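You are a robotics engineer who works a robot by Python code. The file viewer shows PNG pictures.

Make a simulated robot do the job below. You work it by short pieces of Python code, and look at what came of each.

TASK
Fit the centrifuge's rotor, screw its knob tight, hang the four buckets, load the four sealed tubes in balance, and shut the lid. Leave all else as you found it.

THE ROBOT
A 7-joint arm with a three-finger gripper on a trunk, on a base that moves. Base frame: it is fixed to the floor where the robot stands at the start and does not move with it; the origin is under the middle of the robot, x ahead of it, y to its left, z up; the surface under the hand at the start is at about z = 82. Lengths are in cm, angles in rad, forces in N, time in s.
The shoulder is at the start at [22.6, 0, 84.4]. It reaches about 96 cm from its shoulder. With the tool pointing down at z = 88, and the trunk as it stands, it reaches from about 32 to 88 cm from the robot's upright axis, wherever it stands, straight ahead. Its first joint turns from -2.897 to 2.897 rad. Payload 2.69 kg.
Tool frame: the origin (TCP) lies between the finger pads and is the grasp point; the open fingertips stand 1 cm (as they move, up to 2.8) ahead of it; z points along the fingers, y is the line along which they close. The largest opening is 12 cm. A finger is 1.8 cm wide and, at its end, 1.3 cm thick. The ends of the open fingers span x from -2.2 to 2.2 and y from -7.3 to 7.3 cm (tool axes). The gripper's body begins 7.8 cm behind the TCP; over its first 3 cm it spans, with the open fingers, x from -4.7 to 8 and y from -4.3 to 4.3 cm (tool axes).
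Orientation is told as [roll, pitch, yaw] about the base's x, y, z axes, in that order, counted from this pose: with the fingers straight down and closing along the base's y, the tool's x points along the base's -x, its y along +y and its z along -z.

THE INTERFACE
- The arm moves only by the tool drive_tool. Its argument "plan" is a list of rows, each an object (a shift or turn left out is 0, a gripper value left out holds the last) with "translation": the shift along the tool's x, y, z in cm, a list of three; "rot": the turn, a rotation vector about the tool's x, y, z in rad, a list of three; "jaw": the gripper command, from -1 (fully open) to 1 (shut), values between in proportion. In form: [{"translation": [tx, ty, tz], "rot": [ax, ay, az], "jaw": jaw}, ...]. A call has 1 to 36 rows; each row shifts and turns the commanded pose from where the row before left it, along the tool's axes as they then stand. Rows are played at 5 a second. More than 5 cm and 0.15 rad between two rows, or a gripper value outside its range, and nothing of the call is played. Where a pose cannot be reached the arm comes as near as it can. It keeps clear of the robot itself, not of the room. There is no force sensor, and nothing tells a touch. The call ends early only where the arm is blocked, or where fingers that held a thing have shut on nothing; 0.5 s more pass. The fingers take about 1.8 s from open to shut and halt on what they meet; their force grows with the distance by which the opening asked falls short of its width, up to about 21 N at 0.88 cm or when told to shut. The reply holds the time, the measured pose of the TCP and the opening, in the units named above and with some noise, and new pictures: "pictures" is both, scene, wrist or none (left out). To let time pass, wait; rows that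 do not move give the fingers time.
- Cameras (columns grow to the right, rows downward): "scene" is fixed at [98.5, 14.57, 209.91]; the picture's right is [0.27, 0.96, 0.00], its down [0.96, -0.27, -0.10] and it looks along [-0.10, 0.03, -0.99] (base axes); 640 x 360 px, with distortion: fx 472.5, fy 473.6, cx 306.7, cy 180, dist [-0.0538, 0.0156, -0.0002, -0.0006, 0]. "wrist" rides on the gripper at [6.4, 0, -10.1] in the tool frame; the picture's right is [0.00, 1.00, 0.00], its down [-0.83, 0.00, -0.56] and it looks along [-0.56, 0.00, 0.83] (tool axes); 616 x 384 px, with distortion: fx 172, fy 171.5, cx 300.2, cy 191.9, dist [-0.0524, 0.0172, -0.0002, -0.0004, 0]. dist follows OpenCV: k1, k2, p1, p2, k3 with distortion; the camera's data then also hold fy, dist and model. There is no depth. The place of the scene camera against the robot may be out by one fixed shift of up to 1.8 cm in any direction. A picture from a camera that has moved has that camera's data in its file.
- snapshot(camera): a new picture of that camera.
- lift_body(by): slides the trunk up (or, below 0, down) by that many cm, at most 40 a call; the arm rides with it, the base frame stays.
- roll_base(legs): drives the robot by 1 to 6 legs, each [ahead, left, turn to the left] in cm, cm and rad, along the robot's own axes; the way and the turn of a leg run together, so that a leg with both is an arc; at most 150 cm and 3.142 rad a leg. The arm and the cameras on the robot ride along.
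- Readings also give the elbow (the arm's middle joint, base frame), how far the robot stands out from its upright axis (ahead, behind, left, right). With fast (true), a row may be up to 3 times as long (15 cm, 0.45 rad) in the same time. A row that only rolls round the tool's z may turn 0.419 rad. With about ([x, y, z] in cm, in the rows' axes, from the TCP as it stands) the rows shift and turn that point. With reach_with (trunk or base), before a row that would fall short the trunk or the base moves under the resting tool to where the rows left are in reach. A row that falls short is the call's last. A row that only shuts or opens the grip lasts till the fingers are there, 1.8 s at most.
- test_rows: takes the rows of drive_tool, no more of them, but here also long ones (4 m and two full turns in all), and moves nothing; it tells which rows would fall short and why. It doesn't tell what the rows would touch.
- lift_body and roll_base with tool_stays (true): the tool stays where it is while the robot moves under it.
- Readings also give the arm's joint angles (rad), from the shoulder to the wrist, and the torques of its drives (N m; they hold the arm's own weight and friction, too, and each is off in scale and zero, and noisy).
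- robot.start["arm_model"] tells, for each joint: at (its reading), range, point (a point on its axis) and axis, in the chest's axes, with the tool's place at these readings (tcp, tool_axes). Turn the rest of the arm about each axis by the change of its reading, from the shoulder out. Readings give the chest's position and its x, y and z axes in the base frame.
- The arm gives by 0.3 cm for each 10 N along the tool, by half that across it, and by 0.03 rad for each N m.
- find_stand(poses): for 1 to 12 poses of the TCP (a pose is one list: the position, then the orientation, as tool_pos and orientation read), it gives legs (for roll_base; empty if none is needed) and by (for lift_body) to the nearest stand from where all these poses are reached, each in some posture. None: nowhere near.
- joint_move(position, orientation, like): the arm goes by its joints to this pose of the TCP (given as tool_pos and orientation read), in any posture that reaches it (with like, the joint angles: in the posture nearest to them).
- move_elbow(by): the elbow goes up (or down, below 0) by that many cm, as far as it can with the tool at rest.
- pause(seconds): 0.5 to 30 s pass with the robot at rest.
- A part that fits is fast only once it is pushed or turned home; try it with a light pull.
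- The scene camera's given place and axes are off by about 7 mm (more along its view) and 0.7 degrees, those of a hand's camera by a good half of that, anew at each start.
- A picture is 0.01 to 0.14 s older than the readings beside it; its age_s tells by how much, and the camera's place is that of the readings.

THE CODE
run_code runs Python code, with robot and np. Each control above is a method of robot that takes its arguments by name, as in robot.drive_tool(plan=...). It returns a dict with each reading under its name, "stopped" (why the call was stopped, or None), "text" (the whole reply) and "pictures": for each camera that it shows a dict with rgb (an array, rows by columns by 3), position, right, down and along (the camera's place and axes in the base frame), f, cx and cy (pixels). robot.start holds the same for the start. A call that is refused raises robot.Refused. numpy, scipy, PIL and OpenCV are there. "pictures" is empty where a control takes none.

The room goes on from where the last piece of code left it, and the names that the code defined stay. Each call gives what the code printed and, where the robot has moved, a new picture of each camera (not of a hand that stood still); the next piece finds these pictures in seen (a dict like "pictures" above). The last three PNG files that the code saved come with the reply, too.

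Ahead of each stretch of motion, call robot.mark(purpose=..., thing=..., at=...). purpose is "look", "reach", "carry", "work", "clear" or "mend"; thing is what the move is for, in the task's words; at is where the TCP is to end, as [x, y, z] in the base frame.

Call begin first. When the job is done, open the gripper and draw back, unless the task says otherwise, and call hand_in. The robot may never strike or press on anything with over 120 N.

Request:
begin()

```text
The code runs in /workdir/runs/start0.
clock: 0.0
tool_pos: [50.89, -26.51, 99.86]
orientation: [-0.003, 0.0, 0.002]
gripper_width: 11.98
joint angles: [-0.29, 2.161, 0.997, 1.611, 0.883, 2.011, 1.48]
joint torques: [0.57, 11.35, -10.79, -6.88, -0.07, 0.15, 0.01]
elbow: [50.89, 5.48, 105.92]
trunk travel left (down, up): [-42.1, 19.2]
robot x, y, heading: [-0.2, -0.09, -0.004]
stands out: [59.0, 30.6, 30.6, 34.5]
chest position: [12.63, 0.04, 84.43]
chest axes: [[1.0, 0.0, 0.0], [0.0, 1.0, 0.0], [0.0, 0.0, 1.0]]
at 0 s; pictures: scene, wrist
```

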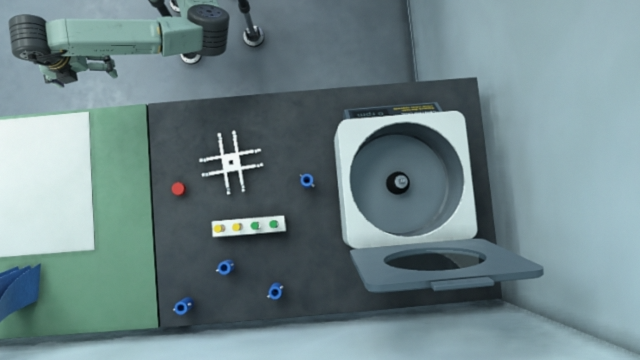

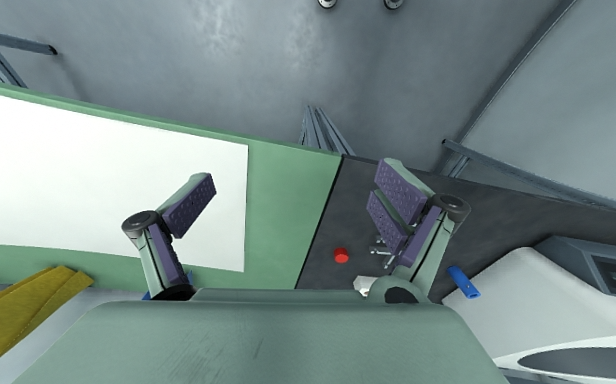

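```python
from PIL import Image
import cv2
s=robot.start
print({k:v for k,v in s.items() if k not in('pictures',)})
for c,p in s['pictures'].items():
    print(c,{k:v for k,v in p.items() if k!='rgb'})
def crop(p,box,sc,name):
    im=Image.fromarray(p['rgb'] if isinstance(p,dict) else p).crop(box)
    im=im.resize((im.width*sc,im.height*sc),Image.BICUBIC); im.save(name)
p=s['pictures']['scene']
crop(p,(160,110,330,330),5,'a.png')
crop(p,(320,90,560,310),5,'b.png')
crop(s['pictures']['wrist'],(300,150,616,384),4,'c.png')
```

```text
{'stopped': None, 'text': 'clock: 0.0\ntool_pos: [50.89, -26.51, 99.86]\norientation: [-0.003, 0.0, 0.002]\ngripper_width: 11.98\njoint angles: [-0.29, 2.161, 0.997, 1.611, 0.883, 2.011, 1.48]\njoint torques: [0.57, 11.35, -10.79, -6.88, -0.07, 0.15, 0.01]\nelbow: [50.89, 5.48, 105.92]\ntrunk travel left (down, up): [-42.1, 19.2]\nrobot x, y, heading: [-0.2, -0.09, -0.004]\nstands out: [59.0, 30.6, 30.6, 34.5]\nchest position: [12.63, 0.04, 84.43]\nchest axes: [[1.0, 0.0, 0.0], [0.0, 1.0, 0.0], [0.0, 0.0, 1.0]]', 'clock': 0.0, 'tool_pos': [50.89, -26.51, 99.86], 'orientation': [-0.003, 0.0, 0.002], 'gripper_width': 11.98, 'joint angles': [-0.29, 2.161, 0.997, 1.611, 0.883, 2.011, 1.48], 'joint torques': [0.57, 11.35, -10.79, -6.88, -0.07, 0.15, 0.01], 'elbow': [50.89, 5.48, 105.92], 'trunk travel left (down, up)': [-42.1, 19.2], 'robot x, y, heading': [-0.2, -0.09, -0.004], 'stands out': [59.0, 30.6, 30.6, 34.5], 'chest position': [12.63, 0.04, 84.43], 'chest axes': [[1.0, 0.0, 0.0], [0.0, 1.0, 0.0], [0.0, 0.0, 1.0]], 'arm_model': {'at': [-0.28938, 2.16002, 0.99746, 1.61164, 0.88296, 2.00992, 1.48091], 'range': [[-2.86234, 2.86234], [-1.15192, 2.16421], [-2.56563, 2.56563], [0.03491, 2.56563], [-2.86234, 2.86234], [-2.00713, 2.00713], [-3.00197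, 3.00197]], 'point': [[10.0, 0.0, 10.0], [10.0, 0.0, 0.0], [18.61, 2.56, 6.0], [38.51, 5.4, 21.6], [40.37, -4.26, 28.55], [38.37, -26.3, 39.03], [38.37, -26.32, 32.03]], 'axis': [[0.0, 0.0, -1.0], [0.2854, -0.9584, 0.0], [0.7968, 0.2373, 0.5557], [0.6022, -0.3867, -0.6984], [-0.0816, -0.9001, 0.428], [0.9959, -0.0904, -0.0002], [-0.0004, -0.0031, -1.0]], 'slides': [False, False, False, False, False, False, False], 'tcp': [38.36, -26.37, 15.49], 'tool_axes': [[-1.0, 0.0006, 0.0004], [0.0006, 1.0, -0.0031], [-0.0004, -0.0031, -1.0]]}}
scene {'position': array([ 98.5 ,  14.57, 209.91]), 'right': array([0.2692, 0.9631, 0.    ]), 'down': array([ 0.9583, -0.2678, -0.0997]), 'along': array([-0.096 ,  0.0268, -0.995 ]), 'f': 472.5, 'cx': 306.7, 'cy': 180.0, 'fy': 473.6, 'dist': array([-0.0538,  0.0156, -0.0002, -0.0006,  0.    ]), 'model': 'radial', 'age_s': 0.062}
wrist {'position': array([ 44.61, -26.39, 110.15]), 'right': array([-0.0025,  1.    , -0.004 ]), 'down': array([0.8311, 0.0043, 0.5562]), 'along': array([ 0.5562, -0.0019, -0.8311]), 'f': 172.0, 'cx': 300.2, 'cy': 191.9, 'fy': 171.5, 'dist': array([-0.0524,  0.0172, -0.0002, -0.0004,  0.    ]), 'model': 'radial', 'age_s': 0.025}
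at 0 s; pictures: a.png, b.png, c.png
```

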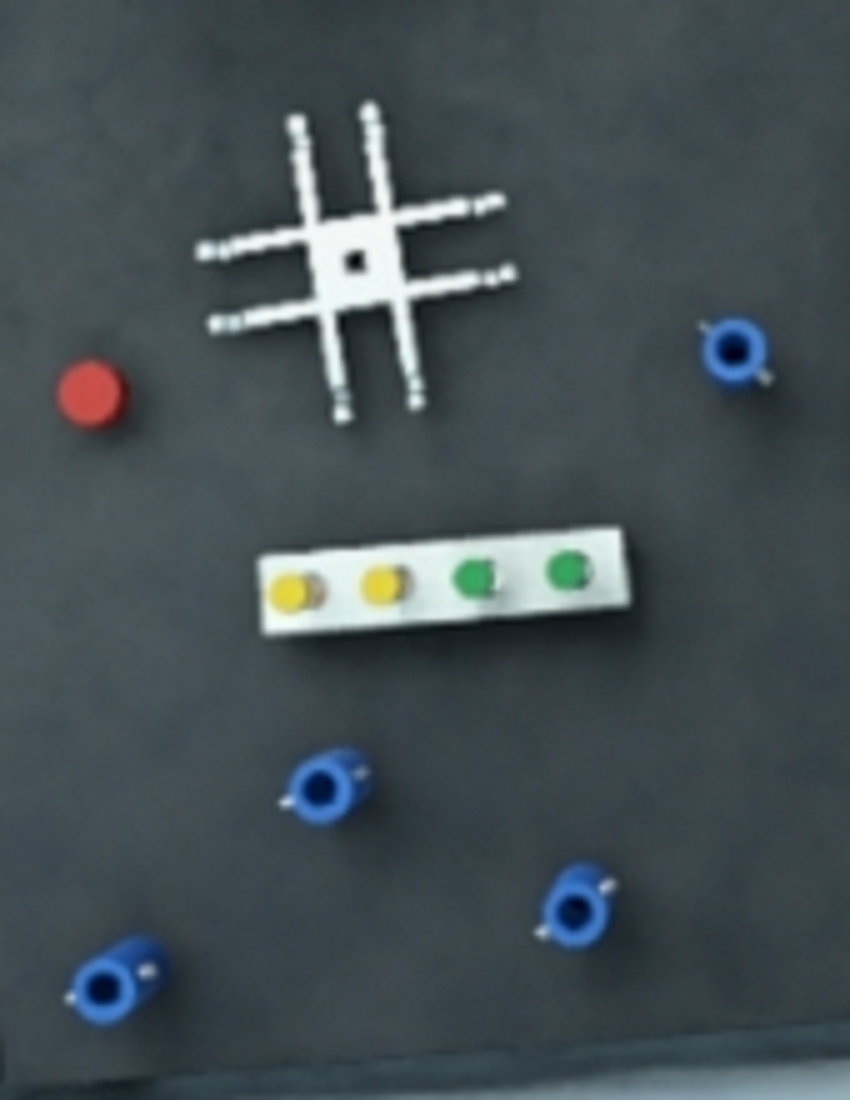

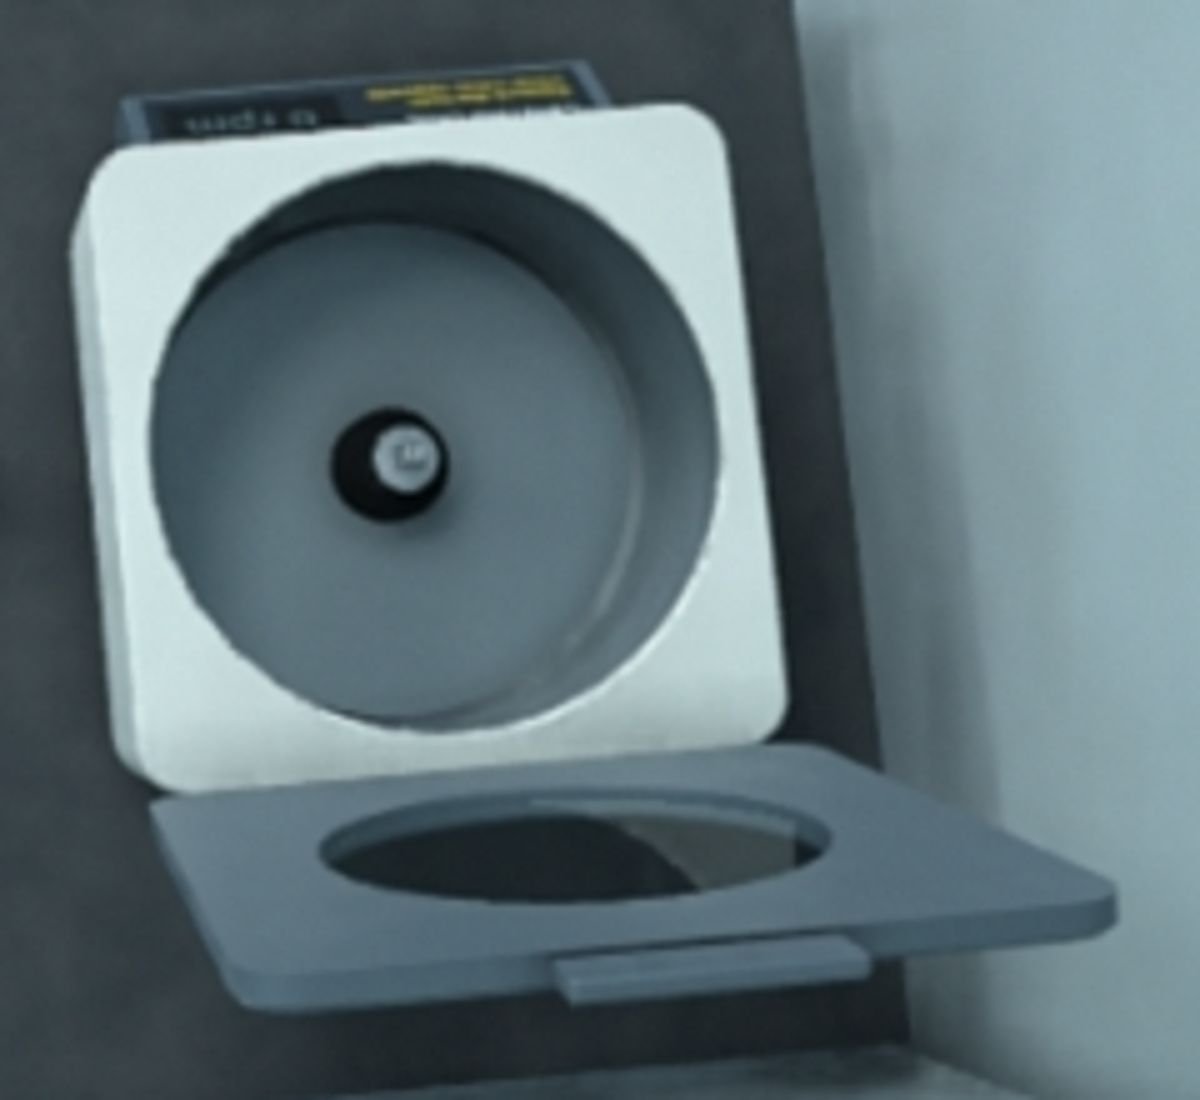

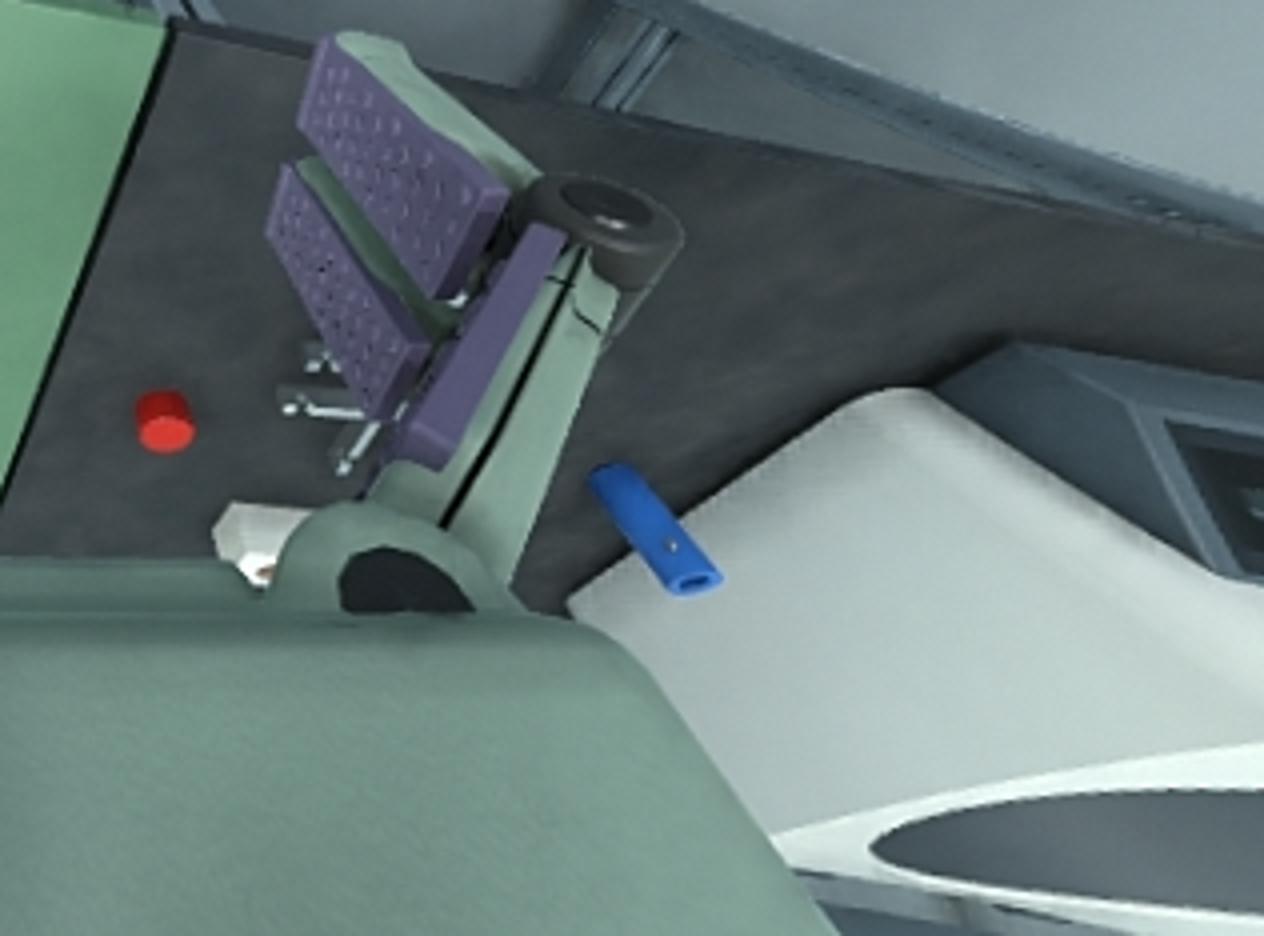

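```python
from scipy.spatial.transform import Rotation as Rot
from scipy.optimize import least_squares
def K(p): return np.array([[p['f'],0,p['cx']],[0,p['fy'],p['cy']],[0,0,1]])
def Rc(p): return np.array([p['right'],p['down'],p['along']]).T
def ray(p,uv):
    n=cv2.undistortPointsIter(np.array([[uv]],float),K(p),np.array(p['dist']),None,None,(3,100,1e-9))[0,0]
    d=Rc(p)@np.array([n[0],n[1],1]); return np.array(p['position'],float),d/np.linalg.norm(d)
def atz(p,uv,z):
    o,d=ray(p,uv); return o+d*(z-o[2])/d[2]
def proj(p,X):
    X=np.atleast_2d(np.array(X,float)); q=(X-p['position'])@Rc(p)
    uv,_=cv2.projectPoints(q,np.zeros(3),np.zeros(3),K(p),np.array(p['dist'])); return uv[:,0,:]
def tri(obs):
    A=np.zeros((3,3));b=np.zeros(3);rs=[ray(p,uv) for p,uv in obs]
    for o,d in rs:
        M=np.eye(3)-np.outer(d,d);A+=M;b+=M@o
    X=np.linalg.solve(A,b)
    return X,[round(float(np.linalg.norm(np.cross(X-o,d))),2) for o,d in rs]
def avg(cam,n=6):
    ps=[robot.snapshot(camera=cam)['pictures'][cam] for i in range(n)]
    q=dict(ps[-1]); q['rgb']=np.mean([p['rgb'].astype(float) for p in ps],0).round().astype(np.uint8)
    for k in('position','right','down','along'): q[k]=np.mean([p[k] for p in ps],0)
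    return q
np.set_printoptions(precision=3,suppress=True,linewidth=150)
S0=avg('scene',10); W0=avg('wrist',10)
crop(S0,(160,120,280,210),10,'a.png')
crop(S0,(375,160,425,210),18,'b.png')
crop(W0,(320,220,500,320),7,'c.png')
print('knob',tri([(S0,(177.6,188.4)),(W0,(341,257.5))]))
print('bucket',tri([(S0,(306.4,180)),(W0,(473,294.7))]))
print('table corner',tri([(S0,(147,104)),(W0,(342.5,154.5))]))
print('paper corner',tri([(S0,(88.5,112)),(W0,(248,145))]),tri([(S0,(94,249.5)),(W0,(244,271.5))]))
print(robot.snapshot(camera='wrist')['text'])
```

```text
knob (array([ 79.601, -16.244,  85.283]), [0.58, 0.58])
bucket (array([87.616, 17.   , 90.4  ]), [0.97, 0.97])
table corner (array([ 54.655, -19.13 ,  83.636]), [0.57, 0.57])
paper corner (array([ 52.777, -34.09 ,  85.662]), [0.0, 0.0]) (array([ 88.961, -41.876,  83.618]), [0.01, 0.01])
taken
at 0 s; pictures: a.png, b.png, c.png
```

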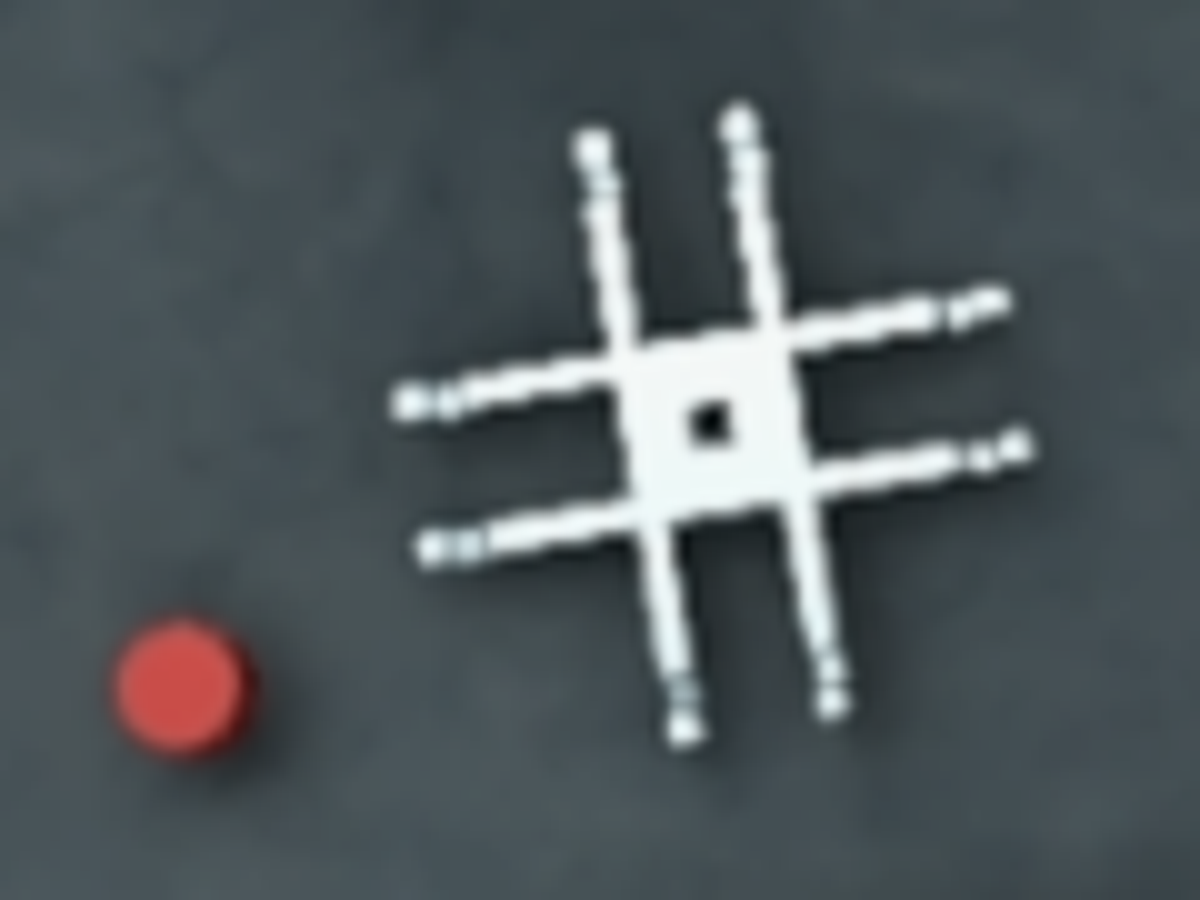

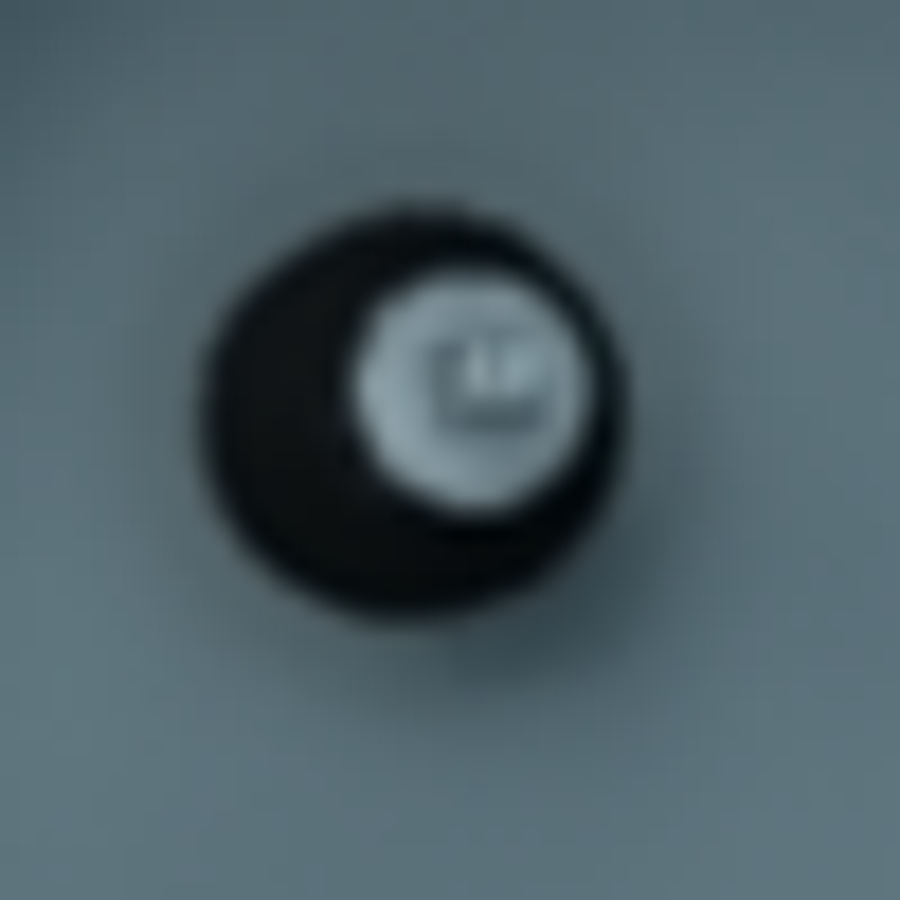

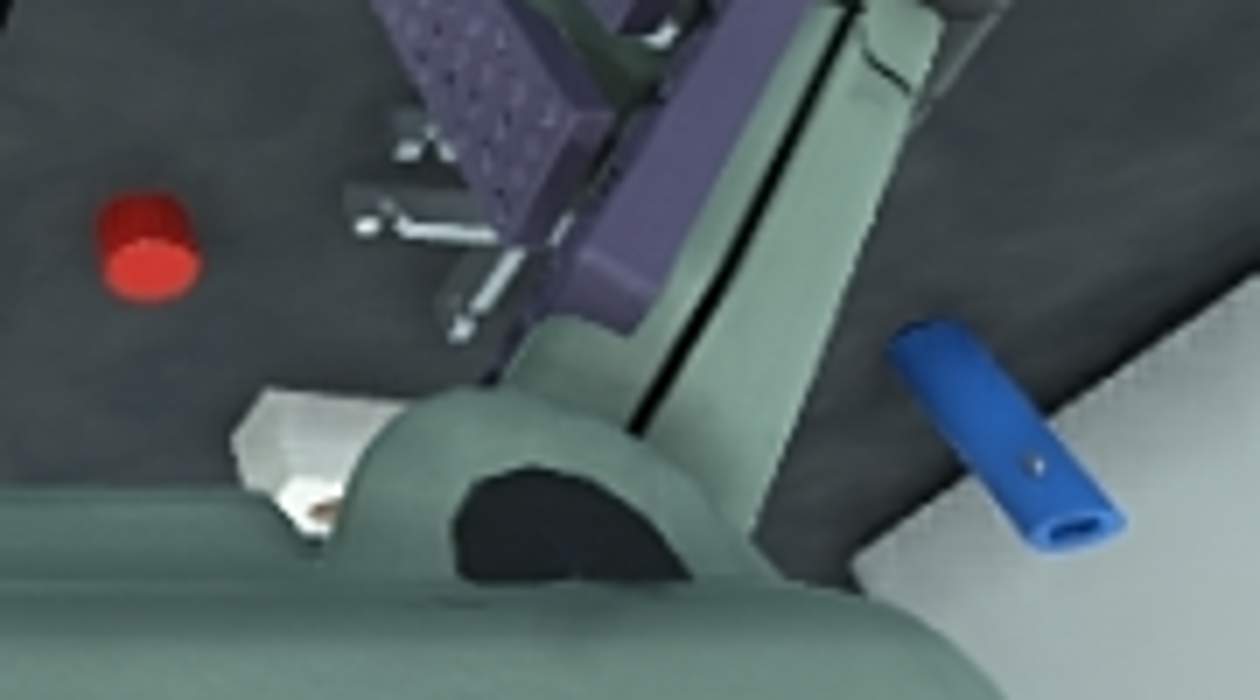

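```python
for n,uv,z in [('rotor',(230.5,161.8),84.5),('knob',(177.6,188.4),85),('b1',(306.4,180),91),('b2',(223.6,267.4),91),('b3',(274.8,292),91),('b4',(180.4,307.3),91),
 ('t1',(217.2,228.2),94),('t2',(235.8,226.6),94),('t3',(254.4,225.2),94),('t4',(273,223.6),94),('spindle',(402,180),94),('rim c',(406.6,178.8),100),('rim l',(349.5,178),100),('rim r',(463.5,181),100),
 ('lid tl',(366,288),130),('lid tr',(543,271),130),('hinge l',(350,250),101),('hinge r',(482,238),101),('edge1',(147,104),82),('edge2',(477,77),82),('wall',(502,298),82),('back',(158,327),82),
 ('arm a',(218.8,134.4),84.5),('arm b',(228,192.4),84.5),('wallfoot',(415,80),0),('wallfoot',(407,0),0)]:
    print(n,atz(S0,uv,z))
P=[[76,0,84,0,0,0.2],[79,-16,84,0,0,0.2],[110,-23,90,0,0,0.2],[112,0,90,0,0,0.2],[93,39,95,0,0,0.2],[93,39,118,0,0,0.2],[100,41,100,0,0,0.2],[92,46,112,0,0,0.2]]
print(robot.find_stand(poses=P))
```

```text
rotor [76.189 -0.41  84.5  ]
knob [ 79.36  -15.761  85.   ]
b1 [87.007 17.7   91.   ]
b2 [102.484  -8.039  91.   ]
b3 [111.708   2.671  91.   ]
b4 [109.093 -20.913  91.   ]
t1 [92.811 -6.571 94.   ]
t2 [93.655 -2.078 94.   ]
t3 [94.546  2.398 94.   ]
t4 [95.392  6.882 94.   ]
spindle [93.659 40.378 94.   ]
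rim c [ 93.931  40.167 100.   ]
rim l [ 90.14   27.303 100.   ]
rim r [ 98.055  52.991 100.   ]
lid tl [110.851  21.39  130.   ]
lid tr [116.444  51.105 130.   ]
hinge l [106.117  22.722 101.   ]
hinge r [111.815  52.863 101.   ]
edge1 [ 53.759 -19.092  82.   ]
edge2 [71.107 71.903 82.   ]
wall [130.921  60.021  82.   ]
back [113.321 -30.692  82.   ]
arm a [68.13  -1.578 84.5  ]
arm b [83.947 -3.134 84.5  ]
wallfoot [47.337 80.448  0.   ]
wallfoot [ 9.404 88.332  0.   ]
{'stopped': None, 'text': 'legs: None\nby: None', 'legs': None, 'by': None, 'pictures': {}}
at 0 s; pictures: scene, wrist
```

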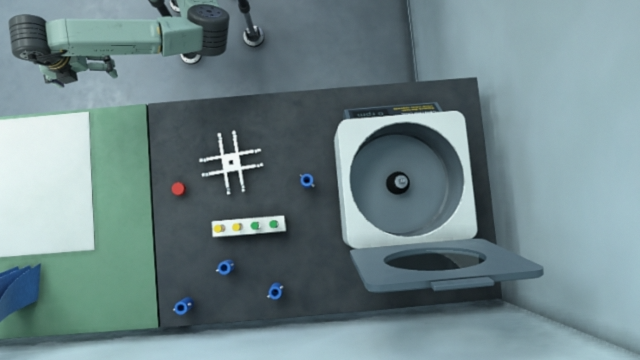

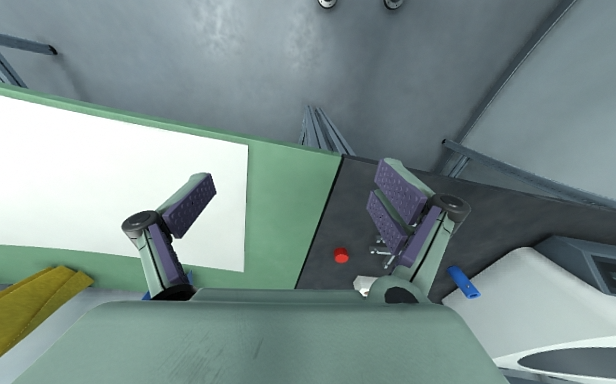

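```python
AM=s['arm_model']; q0=np.array(AM['at']); RNG=np.array(AM['range']); PT=np.array(AM['point']); AX=np.array(AM['axis']); AX/=np.linalg.norm(AX,axis=1)[:,None]
R0=np.diag([-1.,1,-1])
def ori2R(o): return Rot.from_euler('xyz',o).as_matrix()@R0
def R2ori(R): return Rot.from_matrix(R@R0).as_euler('xyz')
def fk(q,full=False):
    R=np.eye(3);t=np.zeros(3);pts=[]
    for i in range(7):
        pts.append(R@PT[i]+t)
        Ri=Rot.from_rotvec(AX[i]*(q[i]-q0[i])).as_matrix()
        t=R@(PT[i]-Ri@PT[i])+t;R=R@Ri
    p=R@np.array(AM['tcp'])+t;Rt=R@np.array(AM['tool_axes']).T
    return (p,Rt,np.array(pts)) if full else (p,Rt)
def Rz(a): return Rot.from_rotvec([0,0,a]).as_matrix()
def ik(p,R,chest,hd,qi,w=0.02):
    pc=Rz(-hd)@(np.array(p)-chest);Rq=Rz(-hd)@R
    def f(q):
        a,b=fk(q); return np.r_[a-pc,30*Rot.from_matrix(b@Rq.T).as_rotvec(),w*(q-qi)]
    r=least_squares(f,np.clip(qi,RNG[:,0]+1e-3,RNG[:,1]-1e-3),bounds=(RNG[:,0],RNG[:,1]))
    return r.x,np.linalg.norm(r.fun[:6])
TH=-0.188;U=np.array([np.cos(TH),np.sin(TH),0]);V=np.array([-np.sin(TH),np.cos(TH),0])
print(np.linalg.norm(PT[3]-PT[1]),np.linalg.norm(PT[5]-PT[3]))
ps=np.array([robot.snapshot(camera='wrist')['pictures']['wrist']['position'] for i in range(12)]);print(ps.mean(0),ps.std(0))
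r=robot.snapshot(camera='wrist');print(r.keys())
T={'rotor':[76,0,83.5],'knob':[79,-16,84],'b1':[87,17.7,90],'b2':[102.5,-8,90],'b3':[111.7,2.7,90],'b4':[109,-21,90],'b4up':[105,-15,104],'t':[93,0,93],'sp':[93.7,40.4,95],'spup':[93.7,40.4,114]}
for (bu,bv,hd,cz) in [(25,22,TH,103),(25,22,TH,96),(27,25,TH,100)]:
    b=bu*U+bv*V; ch=b+Rz(hd)@np.array([12.63,0,cz]);print('stand',b,hd,cz)
    for n,p in T.items():
        q,e=ik(p,ori2R([0,0,TH]),ch,hd,q0);print(n,q,round(e,2),Rz(hd)@fk(q,True)[2][3]+ch)
```

```text
36.17374876896228 36.176159276518014
[ 44.61 -26.39 110.15] [0. 0. 0.]
dict_keys(['stopped', 'text', 'taken', 'pictures'])
stand [28.671 16.94   0.   ] -0.188 103
rotor [-0.992  1.653  1.447  2.529  1.422  1.574  1.599] 0.0 [ 78.292  36.094 106.403]
knob [-0.476  1.707  1.516  2.151  1.427  1.541  1.466] 0.0 [ 86.072  19.471 108.094]
b1 [-1.413  1.544  1.243  2.233  1.386  1.845  2.3  ] 0.0 [ 66.261  45.462 103.17 ]
b2 [-0.589  1.736  1.471  1.541  1.408  1.674  2.173] 0.0 [ 84.915  23.318 109.259]
b3 [-0.659  1.732  1.505  1.25   1.437  1.684  2.537] 0.0 [ 84.132  25.676 109.023]
b4 [-0.114  1.737  1.558  0.893  1.449  1.685  2.355] 0.0 [ 86.043   6.583 109.015]
b4up [-0.287  1.917  1.398  1.069  1.338  1.881  2.292] 0.0 [ 84.739  12.565 115.791]
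t [-0.887  1.708  1.302  1.958  1.339  1.764  2.029] 0.0 [ 80.29   32.979 108.842]
sp [-1.546  1.537  1.135  1.686  1.556  2.007  3.002] 0.2 [ 61.619  47.26  103.272]
spup [-1.54   1.989  1.119  1.426  1.194  2.007  3.002] 3.21 [ 60.996  43.532 119.022]
stand [28.671 16.94   0.   ] -0.188 96
rotor [-0.957  1.634  1.197  2.475  1.234  1.747  1.581] 0.0 [78.954 35.27  99.57 ]
knob [-0.478  1.781  1.366  2.105  1.286  1.636  1.484] 0.0 [ 85.484  19.432 104.215]
b1 [-1.334  1.561  1.049  2.151  1.275  2.007  2.262] 0.0 [68.52  44.273 97.393]
b2 [-0.564  1.809  1.377  1.463  1.349  1.784  2.196] 0.0 [ 84.561  22.275 105.175]
b3 [-0.625  1.814  1.434  1.162  1.398  1.79   2.57 ] 0.0 [ 83.93   24.299 105.135]
b4 [-0.058  1.828  1.525  0.766  1.422  1.787  2.412] 0.0 [ 84.928   4.717 105.322]
b4up [-0.191  2.018  1.391  0.852  1.328  1.989  2.387] 0.0 [ 83.094   9.323 112.148]
t [-0.844  1.753  1.16   1.866  1.262  1.9    2.03 ] 0.0 [ 80.728  31.592 103.902]
sp [-1.541  1.713  1.123  1.597  1.406  2.007  3.002] 0.65 [ 61.658  46.609 102.616]
spup [-1.543  2.124  1.118  1.322  1.102  2.007  3.002] 5.59 [ 60.376  41.164 116.229]
stand [31.197 19.513  0.   ] -0.188 100
rotor [-0.877  1.67   1.337  2.537  1.322  1.62   1.463] 0.0 [ 83.205  35.349 104.387]
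knob [-0.387  1.752  1.459  2.128  1.358  1.569  1.39 ] 0.0 [ 88.766  18.824 106.871]
b1 [-1.331  1.494  1.108  2.286  1.314  1.967  2.152] 0.0 [71.248 46.742 98.814]
b2 [-0.548  1.769  1.422  1.567  1.371  1.717  2.093] 0.0 [ 87.595  24.418 107.599]
b3 [-0.652  1.764  1.455  1.324  1.409  1.728  2.446] 0.0 [ 86.522  27.916 107.332]
b4 [-0.076  1.777  1.534  0.913  1.428  1.725  2.29 ] 0.0 [ 88.021   7.844 107.517]
b4up [-0.229  1.96   1.375  1.05   1.313  1.923  2.236] 0.0 [ 86.594  13.177 114.288]
t [-0.825  1.73   1.23   1.975  1.282  1.815  1.928] 0.0 [ 83.835  33.632 106.88 ]
sp [-1.593  1.614  1.121  1.774  1.428  2.001  2.919] 0.0 [ 62.495  50.168 103.074]
spup [-1.592  2.083  1.108  1.443  1.074  2.007  3.002] 2.31 [ 61.621  44.943 119.019]
at 0 s; pictures: none, as the robot has not moved
```

```python
LOG=[]
def show(r):
    LOG.append(r)
    print({k:r.get(k) for k in('stopped','clock','tool_pos','orientation','gripper_width','joint angles','joint torques','elbow','chest position')})
robot.mark(purpose='reach',thing='rotor',at=[79.3,-13.7,118.9])
r=robot.lift_body(by=19);show(r)
W1=avg('wrist',3)
r=robot.roll_base(legs=[[28.3,12.7,0]]);show(r);print(r['text'])
W2=avg('wrist',3)
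crop(W2,(0,0,616,384),2,'a.png')
```

```text
{'stopped': None, 'clock': 2.9, 'tool_pos': [50.86, -26.43, 118.77], 'orientation': [-0.003, 0.0, 0.002], 'gripper_width': 11.98, 'joint angles': [-0.29, 2.159, 0.997, 1.614, 0.883, 2.009, 1.48], 'joint torques': [1.04, 11.73, -11.22, -7.24, -0.16, 0.23, 0.06], 'elbow': [51.19, 5.48, 124.92], 'chest position': [12.53, 0.08, 103.44]}
{'stopped': None, 'clock': 5.3, 'tool_pos': [79.31, -13.96, 118.79], 'orientation': [-0.004, 0.0, -0.01], 'gripper_width': 11.98, 'joint angles': [-0.29, 2.159, 0.997, 1.613, 0.883, 2.011, 1.48], 'joint torques': [0.5, 11.45, -10.73, -6.96, -0.08, 0.16, 0.04], 'elbow': [79.67, 17.93, 124.81], 'chest position': [41.13, 12.71, 103.42]}
clock: 5.3
tool_pos: [79.31, -13.96, 118.79]
orientation: [-0.004, 0.0, -0.01]
gripper_width: 11.98
joint angles: [-0.29, 2.159, 0.997, 1.613, 0.883, 2.011, 1.48]
joint torques: [0.5, 11.45, -10.73, -6.96, -0.08, 0.16, 0.04]
elbow: [79.67, 17.93, 124.81]
trunk travel left (down, up): [-61.1, 0.2]
robot x, y, heading: [28.54, 13.1, -0.008]
stands out: [59.0, 30.6, 30.6, 34.5]
chest position: [41.13, 12.71, 103.42]
chest axes: [[1.0, -0.0082, -0.0002], [0.0082, 1.0, 0.0], [0.0002, 0.0, 1.0]]
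at 5 s; pictures: scene, wrist, a.png
```

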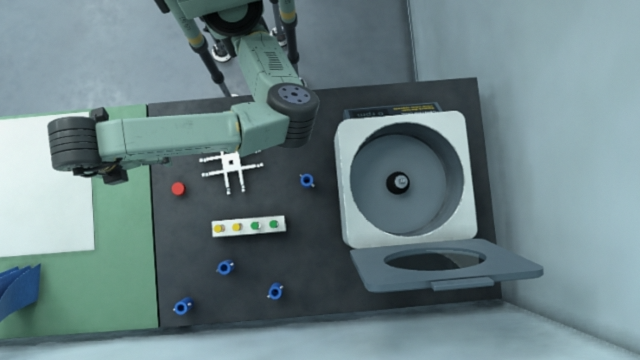

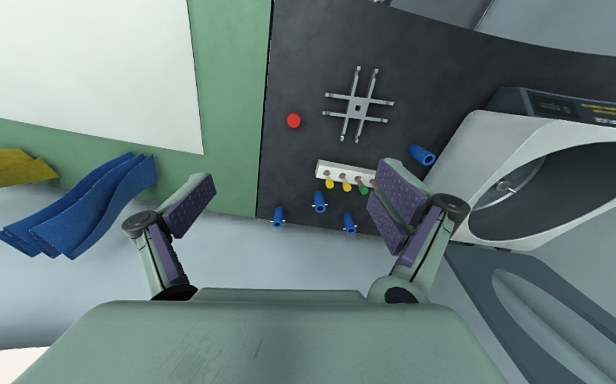

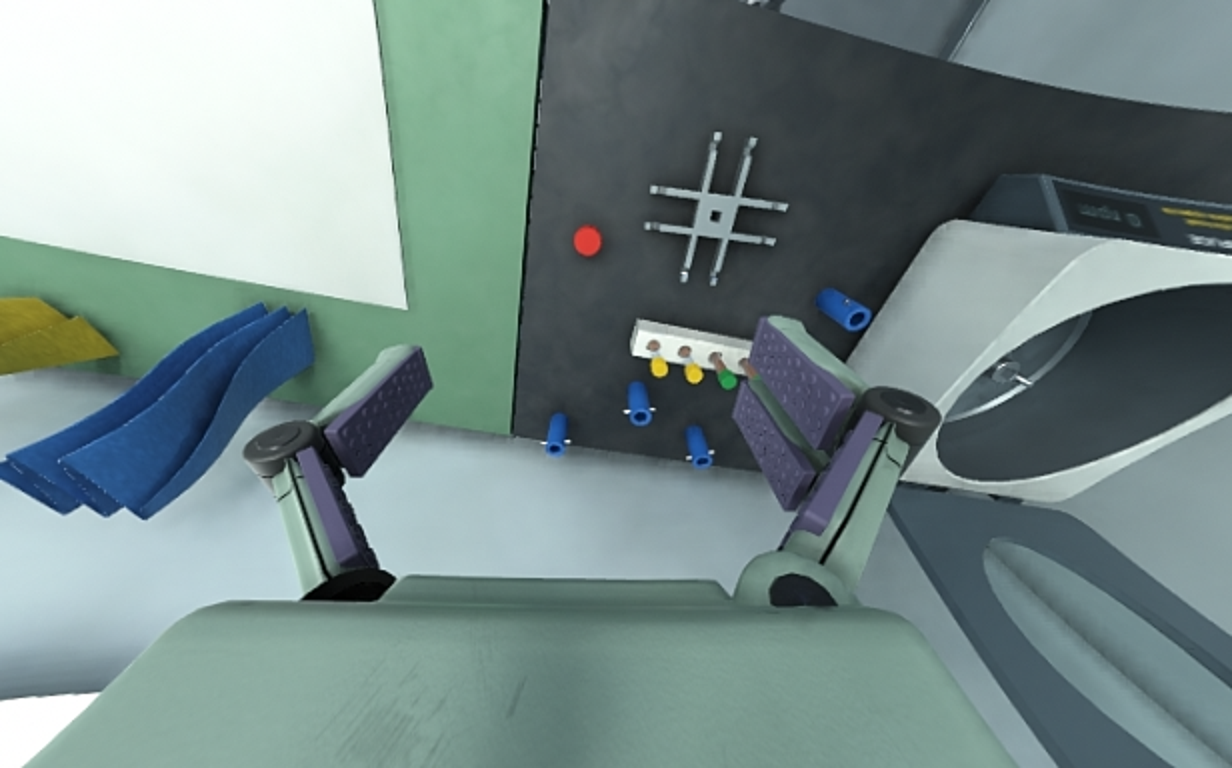

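```python
from PIL import ImageDraw
def cropg(p,box,sc,name,pts=None,lines=None,step=10,gam=1.0):
    a=p['rgb'] if isinstance(p,dict) else p
    if gam!=1: a=(255*(a/255.)**gam).astype(np.uint8)
    im=Image.fromarray(a).crop(box); im=im.resize((im.width*sc,im.height*sc),Image.BICUBIC); d=ImageDraw.Draw(im)
    f=lambda u,v:((u-box[0]+.5)*sc,(v-box[1]+.5)*sc)
    for u in range(-(-box[0]//step)*step,box[2],step):
        x,_=f(u,0); d.line([x,0,x,8],fill=(255,255,0)); d.text((x+2,8),str(u),fill=(255,255,0))
    for v in range(-(-box[1]//step)*step,box[3],step):
        _,y=f(0,v); d.line([0,y,8,y],fill=(255,255,0)); d.text((10,y-5),str(v),fill=(255,255,0))
    if pts is not None:
        for u,v in proj(p,pts):
            x,y=f(u,v); d.ellipse([x-2,y-2,x+2,y+2],fill=(255,0,255))
    if lines is not None:
        for L in lines: d.line([f(u,v) for u,v in proj(p,L)],fill=(255,0,0),width=1)
    im.save(name)
cropg(W2,(310,60,410,150),10,'a.png')
cropg(W2,(480,165,530,205),20,'b.png')
cropg(W2,(260,140,400,240),8,'c.png')
print({k:v for k,v in W2.items() if k!='rgb'})
print('knob',tri([(W2,(293.5,120)),(W0,(341,257.5))]),tri([(W2,(293.5,120)),(S0,(177.6,188.4))]))
print('bucket',tri([(W2,(428.5,159)),(W0,(473,294.7))]),tri([(W2,(428.5,159)),(S0,(306.4,180))]))
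print('paper',tri([(W2,(203,154)),(W0,(244,271.5))]),tri([(W2,(203,154)),(S0,(94,249.5))]))
print('rotor',tri([(W2,(357,107.5)),(S0,(230.5,161.8))]))
print('spindle',tri([(W2,(514.5,191)),(S0,(403,180))]),tri([(W2,(502,185.5)),(S0,(400.8,181.3))]))
```

```text
{'position': array([ 72.94, -14.04, 129.06]), 'right': array([ 0.003,  1.   , -0.002]), 'down': array([ 0.832, -0.002,  0.555]), 'along': array([ 0.555, -0.003, -0.832]), 'f': 172.0, 'cx': 300.2, 'cy': 191.9, 'fy': 171.5, 'dist': array([-0.052,  0.017, -0.   , -0.   ,  0.   ]), 'model': 'radial', 'age_s': 0.017}
knob (array([ 81.601, -16.029,  84.04 ]), [0.25, 0.25]) (array([ 80.255, -15.164,  89.267]), [0.5, 0.5])
bucket (array([89.395, 17.592, 89.828]), [0.16, 0.16]) (array([87.888, 17.139, 91.37 ]), [1.0, 1.0])
paper (array([ 90.854, -42.414,  82.406]), [0.16, 0.16]) (array([ 89.283, -40.288,  86.283]), [0.36, 0.36])
rotor (array([77.442, -0.72 , 86.828]), [1.02, 1.02])
spindle (array([94.777, 39.868, 94.775]), [1.16, 1.16]) (array([94.876, 39.844, 91.895]), [1.22, 1.22])
at 5 s; pictures: a.png, b.png, c.png
```

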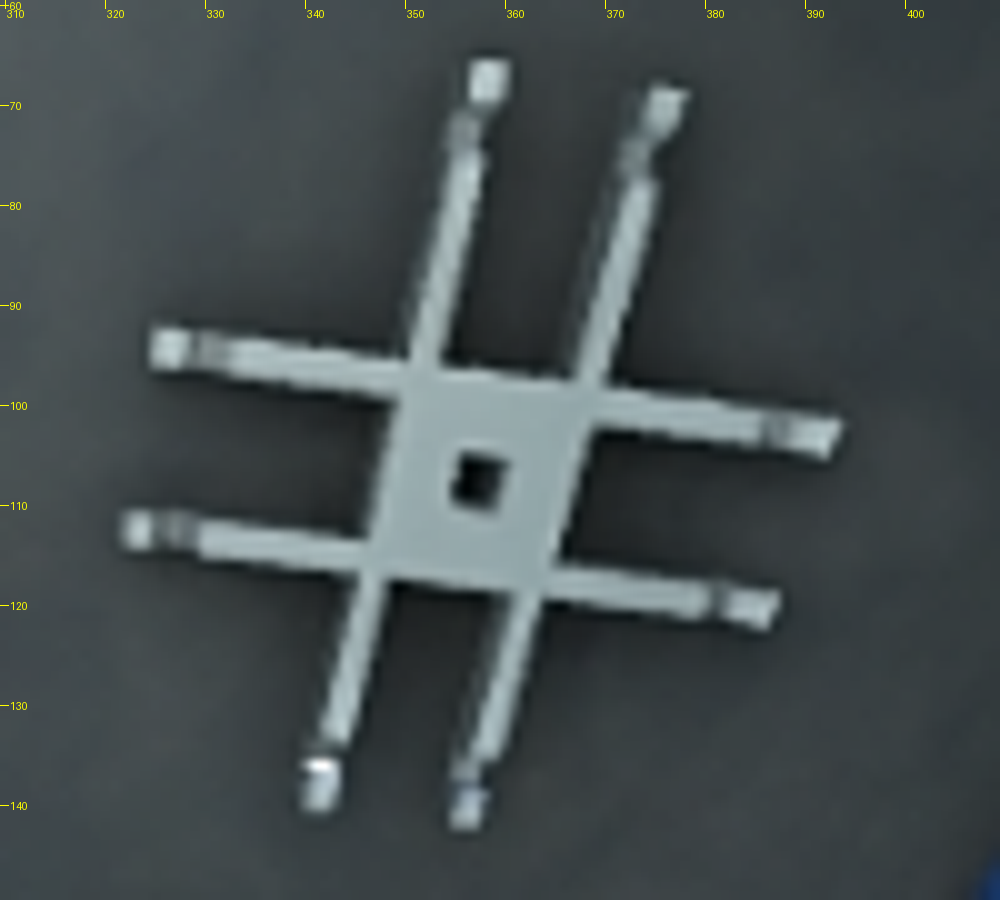

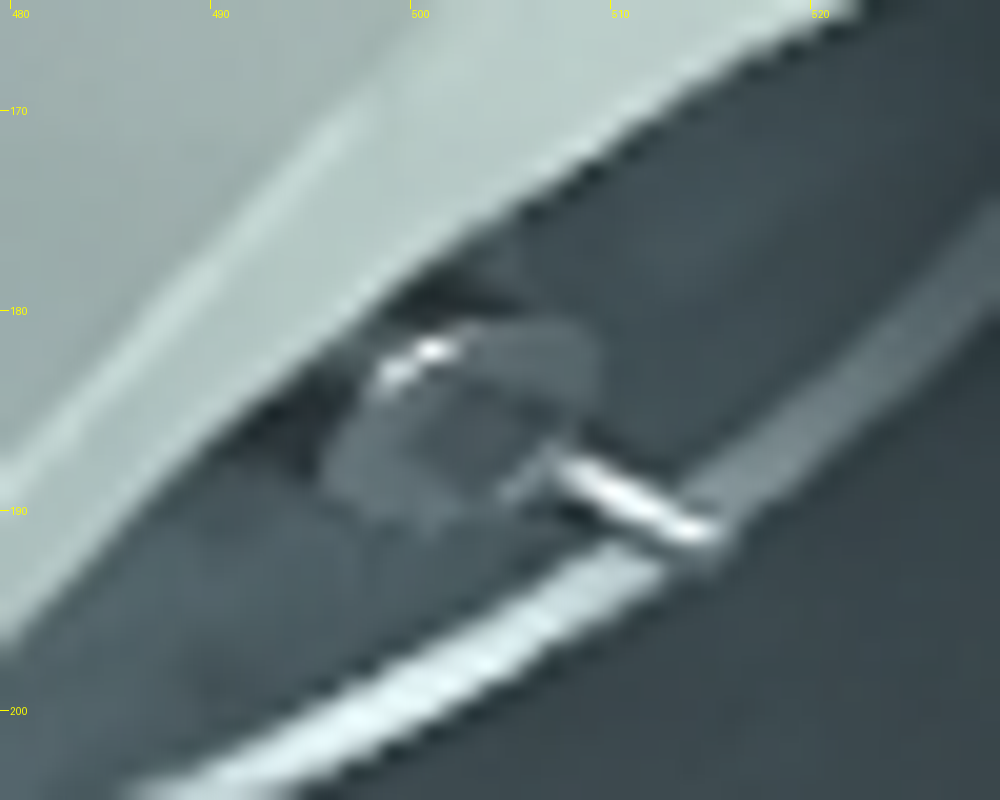

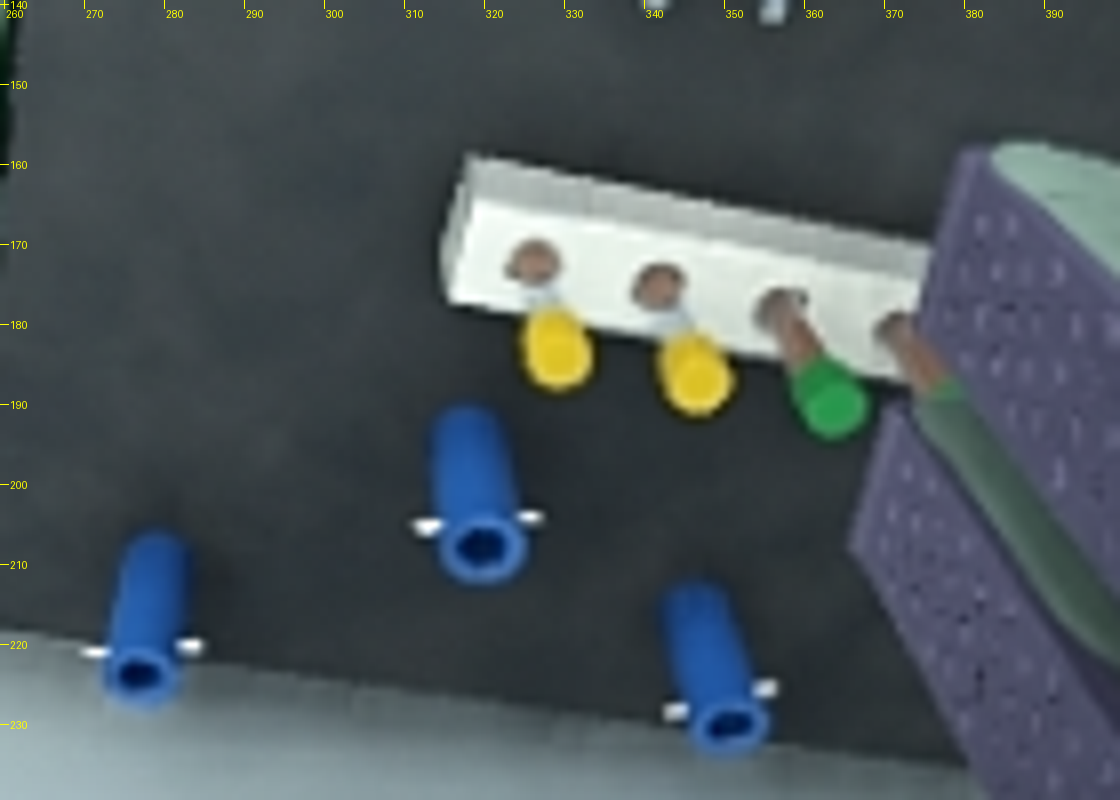

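```python
from scipy.spatial.transform import Slerp
CMD={'p':np.array([79.31,-13.98,118.8]),'R':ori2R([-0.003,0,-0.008]),'jaw':-1.0}
def jaw_for(w): return float(np.clip(1-2*w/12.0,-1,1))
def mkrows(poses,jaws=None):
    p,R=CMD['p'].copy(),CMD['R'].copy();rows=[]
    for i,(pn,Rn) in enumerate(poses):
        row={'translation':[float(x) for x in R.T@(pn-p)],'rot':[float(x) for x in Rot.from_matrix(R.T@Rn).as_rotvec()]}
        if jaws is not None and jaws[i] is not None: row['jaw']=float(jaws[i])
        rows.append(row);p,R=pn,Rn
    return rows
def path(wps,step=3.5,rstep=0.12,smooth=0,ease=True):
    # wps: list of (pos, R); polyline with rounded corners and eased ends
    P=[CMD['p']]+[np.array(w[0],float) for w in wps];Rs=[CMD['R']]+[w[1] for w in wps]
    c=[0]
    for i in range(1,len(P)):
        c.append(c[-1]+max(np.linalg.norm(P[i]-P[i-1])/step,Rot.from_matrix(Rs[i-1].T@Rs[i]).magnitude()/rstep,1e-3))
    c=np.array(c);L=c[-1];P=np.array(P);sl=Slerp(c,Rot.from_matrix(Rs))
    if ease and L>2:
        n=int(np.ceil(L+1));w=np.ones(n);w[0]=w[-1]=0.5
    else:
        n=max(1,int(np.ceil(L)));w=np.ones(n)
    ts=np.minimum(np.cumsum(w)/w.sum()*L,L);out=[]
    for t in ts:
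        h=min(smooth,t,L-t);tt=np.linspace(t-h,t+h,9)
        out.append((np.array([np.interp(tt,c,P[:,k]).mean() for k in range(3)]),sl(t).as_matrix()))
    return out
def play(poses,jaws=None,test=False):
    rows=mkrows(poses,jaws)
    if test: print(len(rows),robot.test_rows(plan=rows)['text']);return
    r=robot.drive_tool(plan=rows)
    CMD['p'],CMD['R']=poses[-1][0].copy(),poses[-1][1].copy()
    if jaws is not None:
        js=[j for j in jaws if j is not None]
        if js: CMD['jaw']=js[-1]
    r['cmd']=(CMD['p'].copy(),CMD['R'].copy());show(r)
    print('  cmd',CMD['p'],R2ori(CMD['R']),'err',np.array(r['tool_pos'])-CMD['p'],Rot.from_matrix(ori2R(r['orientation'])@CMD['R'].T).as_rotvec())
    if r['stopped']: print(r['text'])
    return r
def go(wps,width=None,test=False,**k):
    ps=path(wps,**k);j=None
    if width is not None: j=[jaw_for(width)]*len(ps)
    return play(ps,j,test)
def grip(width):
    return play([(CMD['p'],CMD['R'])],[jaw_for(width)])
def D(y): return ori2R([0,0,y])
VW={}
def look(name,n=4):
    w=avg('wrist',n);w['r']=LOG[-1];VW[name]=w;return w
W0['r']=s;W1['r']=LOG[0];W2['r']=LOG[1];VW.update(W0=W0,W1=W1,W2=W2)
print({k:v for k,v in W1.items() if k not in('rgb','r')})
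print(atz(W2,(357,107.5),84))
robot.mark(purpose='reach',thing='rotor',at=[78.2,0.3,84.3])
r=go([([78.5,-3,101],D(0.55))])
W3=look('W3');cropg(W3,(0,0,616,384),2,'a.png',step=50)
```

```text
{'position': array([ 44.65, -26.38, 128.89]), 'right': array([-0.006,  1.   , -0.003]), 'down': array([0.831, 0.007, 0.556]), 'along': array([ 0.556,  0.001, -0.831]), 'f': 172.0, 'cx': 300.2, 'cy': 191.9, 'fy': 171.5, 'dist': array([-0.052,  0.017, -0.   , -0.   ,  0.   ]), 'model': 'radial', 'age_s': 0.014}
[78.614 -0.489 84.   ]
{'stopped': None, 'clock': 7.2, 'tool_pos': [78.47, -3.06, 101.0], 'orientation': [-0.005, 0.006, 0.552], 'gripper_width': 11.98, 'joint angles': [-0.754, 1.943, 1.075, 2.234, 0.97, 1.693, 0.969], 'joint torques': [1.01, 10.5, -11.12, -7.53, -0.18, 0.18, 0.06], 'elbow': [77.24, 32.52, 118.2], 'chest position': [41.16, 12.73, 103.45]}
  cmd [ 78.5  -3.  101. ] [0.   0.   0.55] err [-0.03 -0.06  0.  ] [-0.007  0.002  0.002]
at 7 s; pictures: scene, wrist, a.png
```

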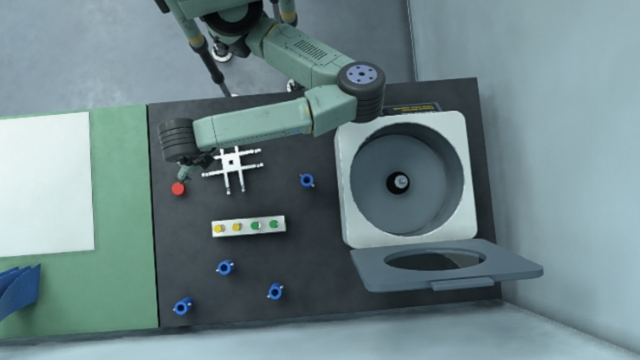

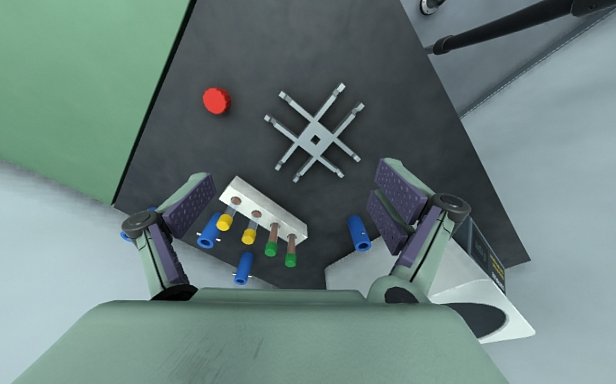

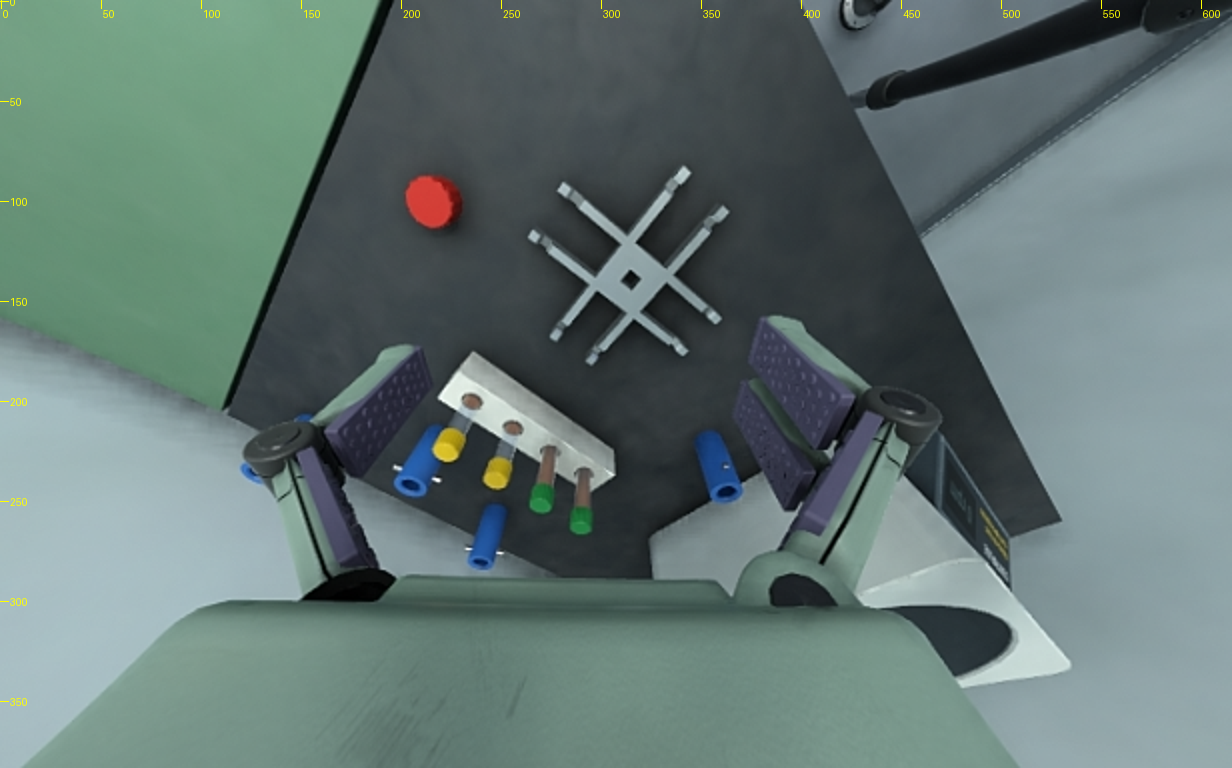

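```python
print(tri([(W2,(357,107.5)),(W3,(315,139.5))]))
print(tri([(W2,(357.8,67)),(W3,(341.3,86.5))]),tri([(W2,(341,138.5)),(W3,(277.5,167.5))]))
r=go([([78.7,0.2,91.5],D(0.69))])
W4=look('W4');cropg(W4,(0,0,616,384),2,'a.png',step=50)
cropg(W3,(255,75,375,190),9,'b.png')
cropg(W4,(220,70,390,220),7,'c.png')
```

```text
(array([78.671, -0.39 , 83.79 ]), [0.05, 0.05])
(array([70.445, -1.102, 81.937]), [0.03, 0.03]) (array([86.384, -3.199, 83.39 ]), [0.12, 0.12])
{'stopped': None, 'clock': 8.4, 'tool_pos': [78.51, -0.2, 91.74], 'orientation': [0.003, 0.003, 0.688], 'gripper_width': 11.98, 'joint angles': [-0.846, 1.847, 1.274, 2.403, 1.164, 1.56, 0.848], 'joint torques': [0.51, 9.95, -11.12, -5.14, -0.02, 0.04, -0.01], 'elbow': [76.68, 35.72, 114.14], 'chest position': [41.16, 12.73, 103.45]}
  cmd [78.7  0.2 91.5] [0.   0.   0.69] err [-0.19 -0.4   0.24] [ 0.     0.004 -0.002]
at 8 s; pictures: scene, wrist, a.png, b.png, c.png
```

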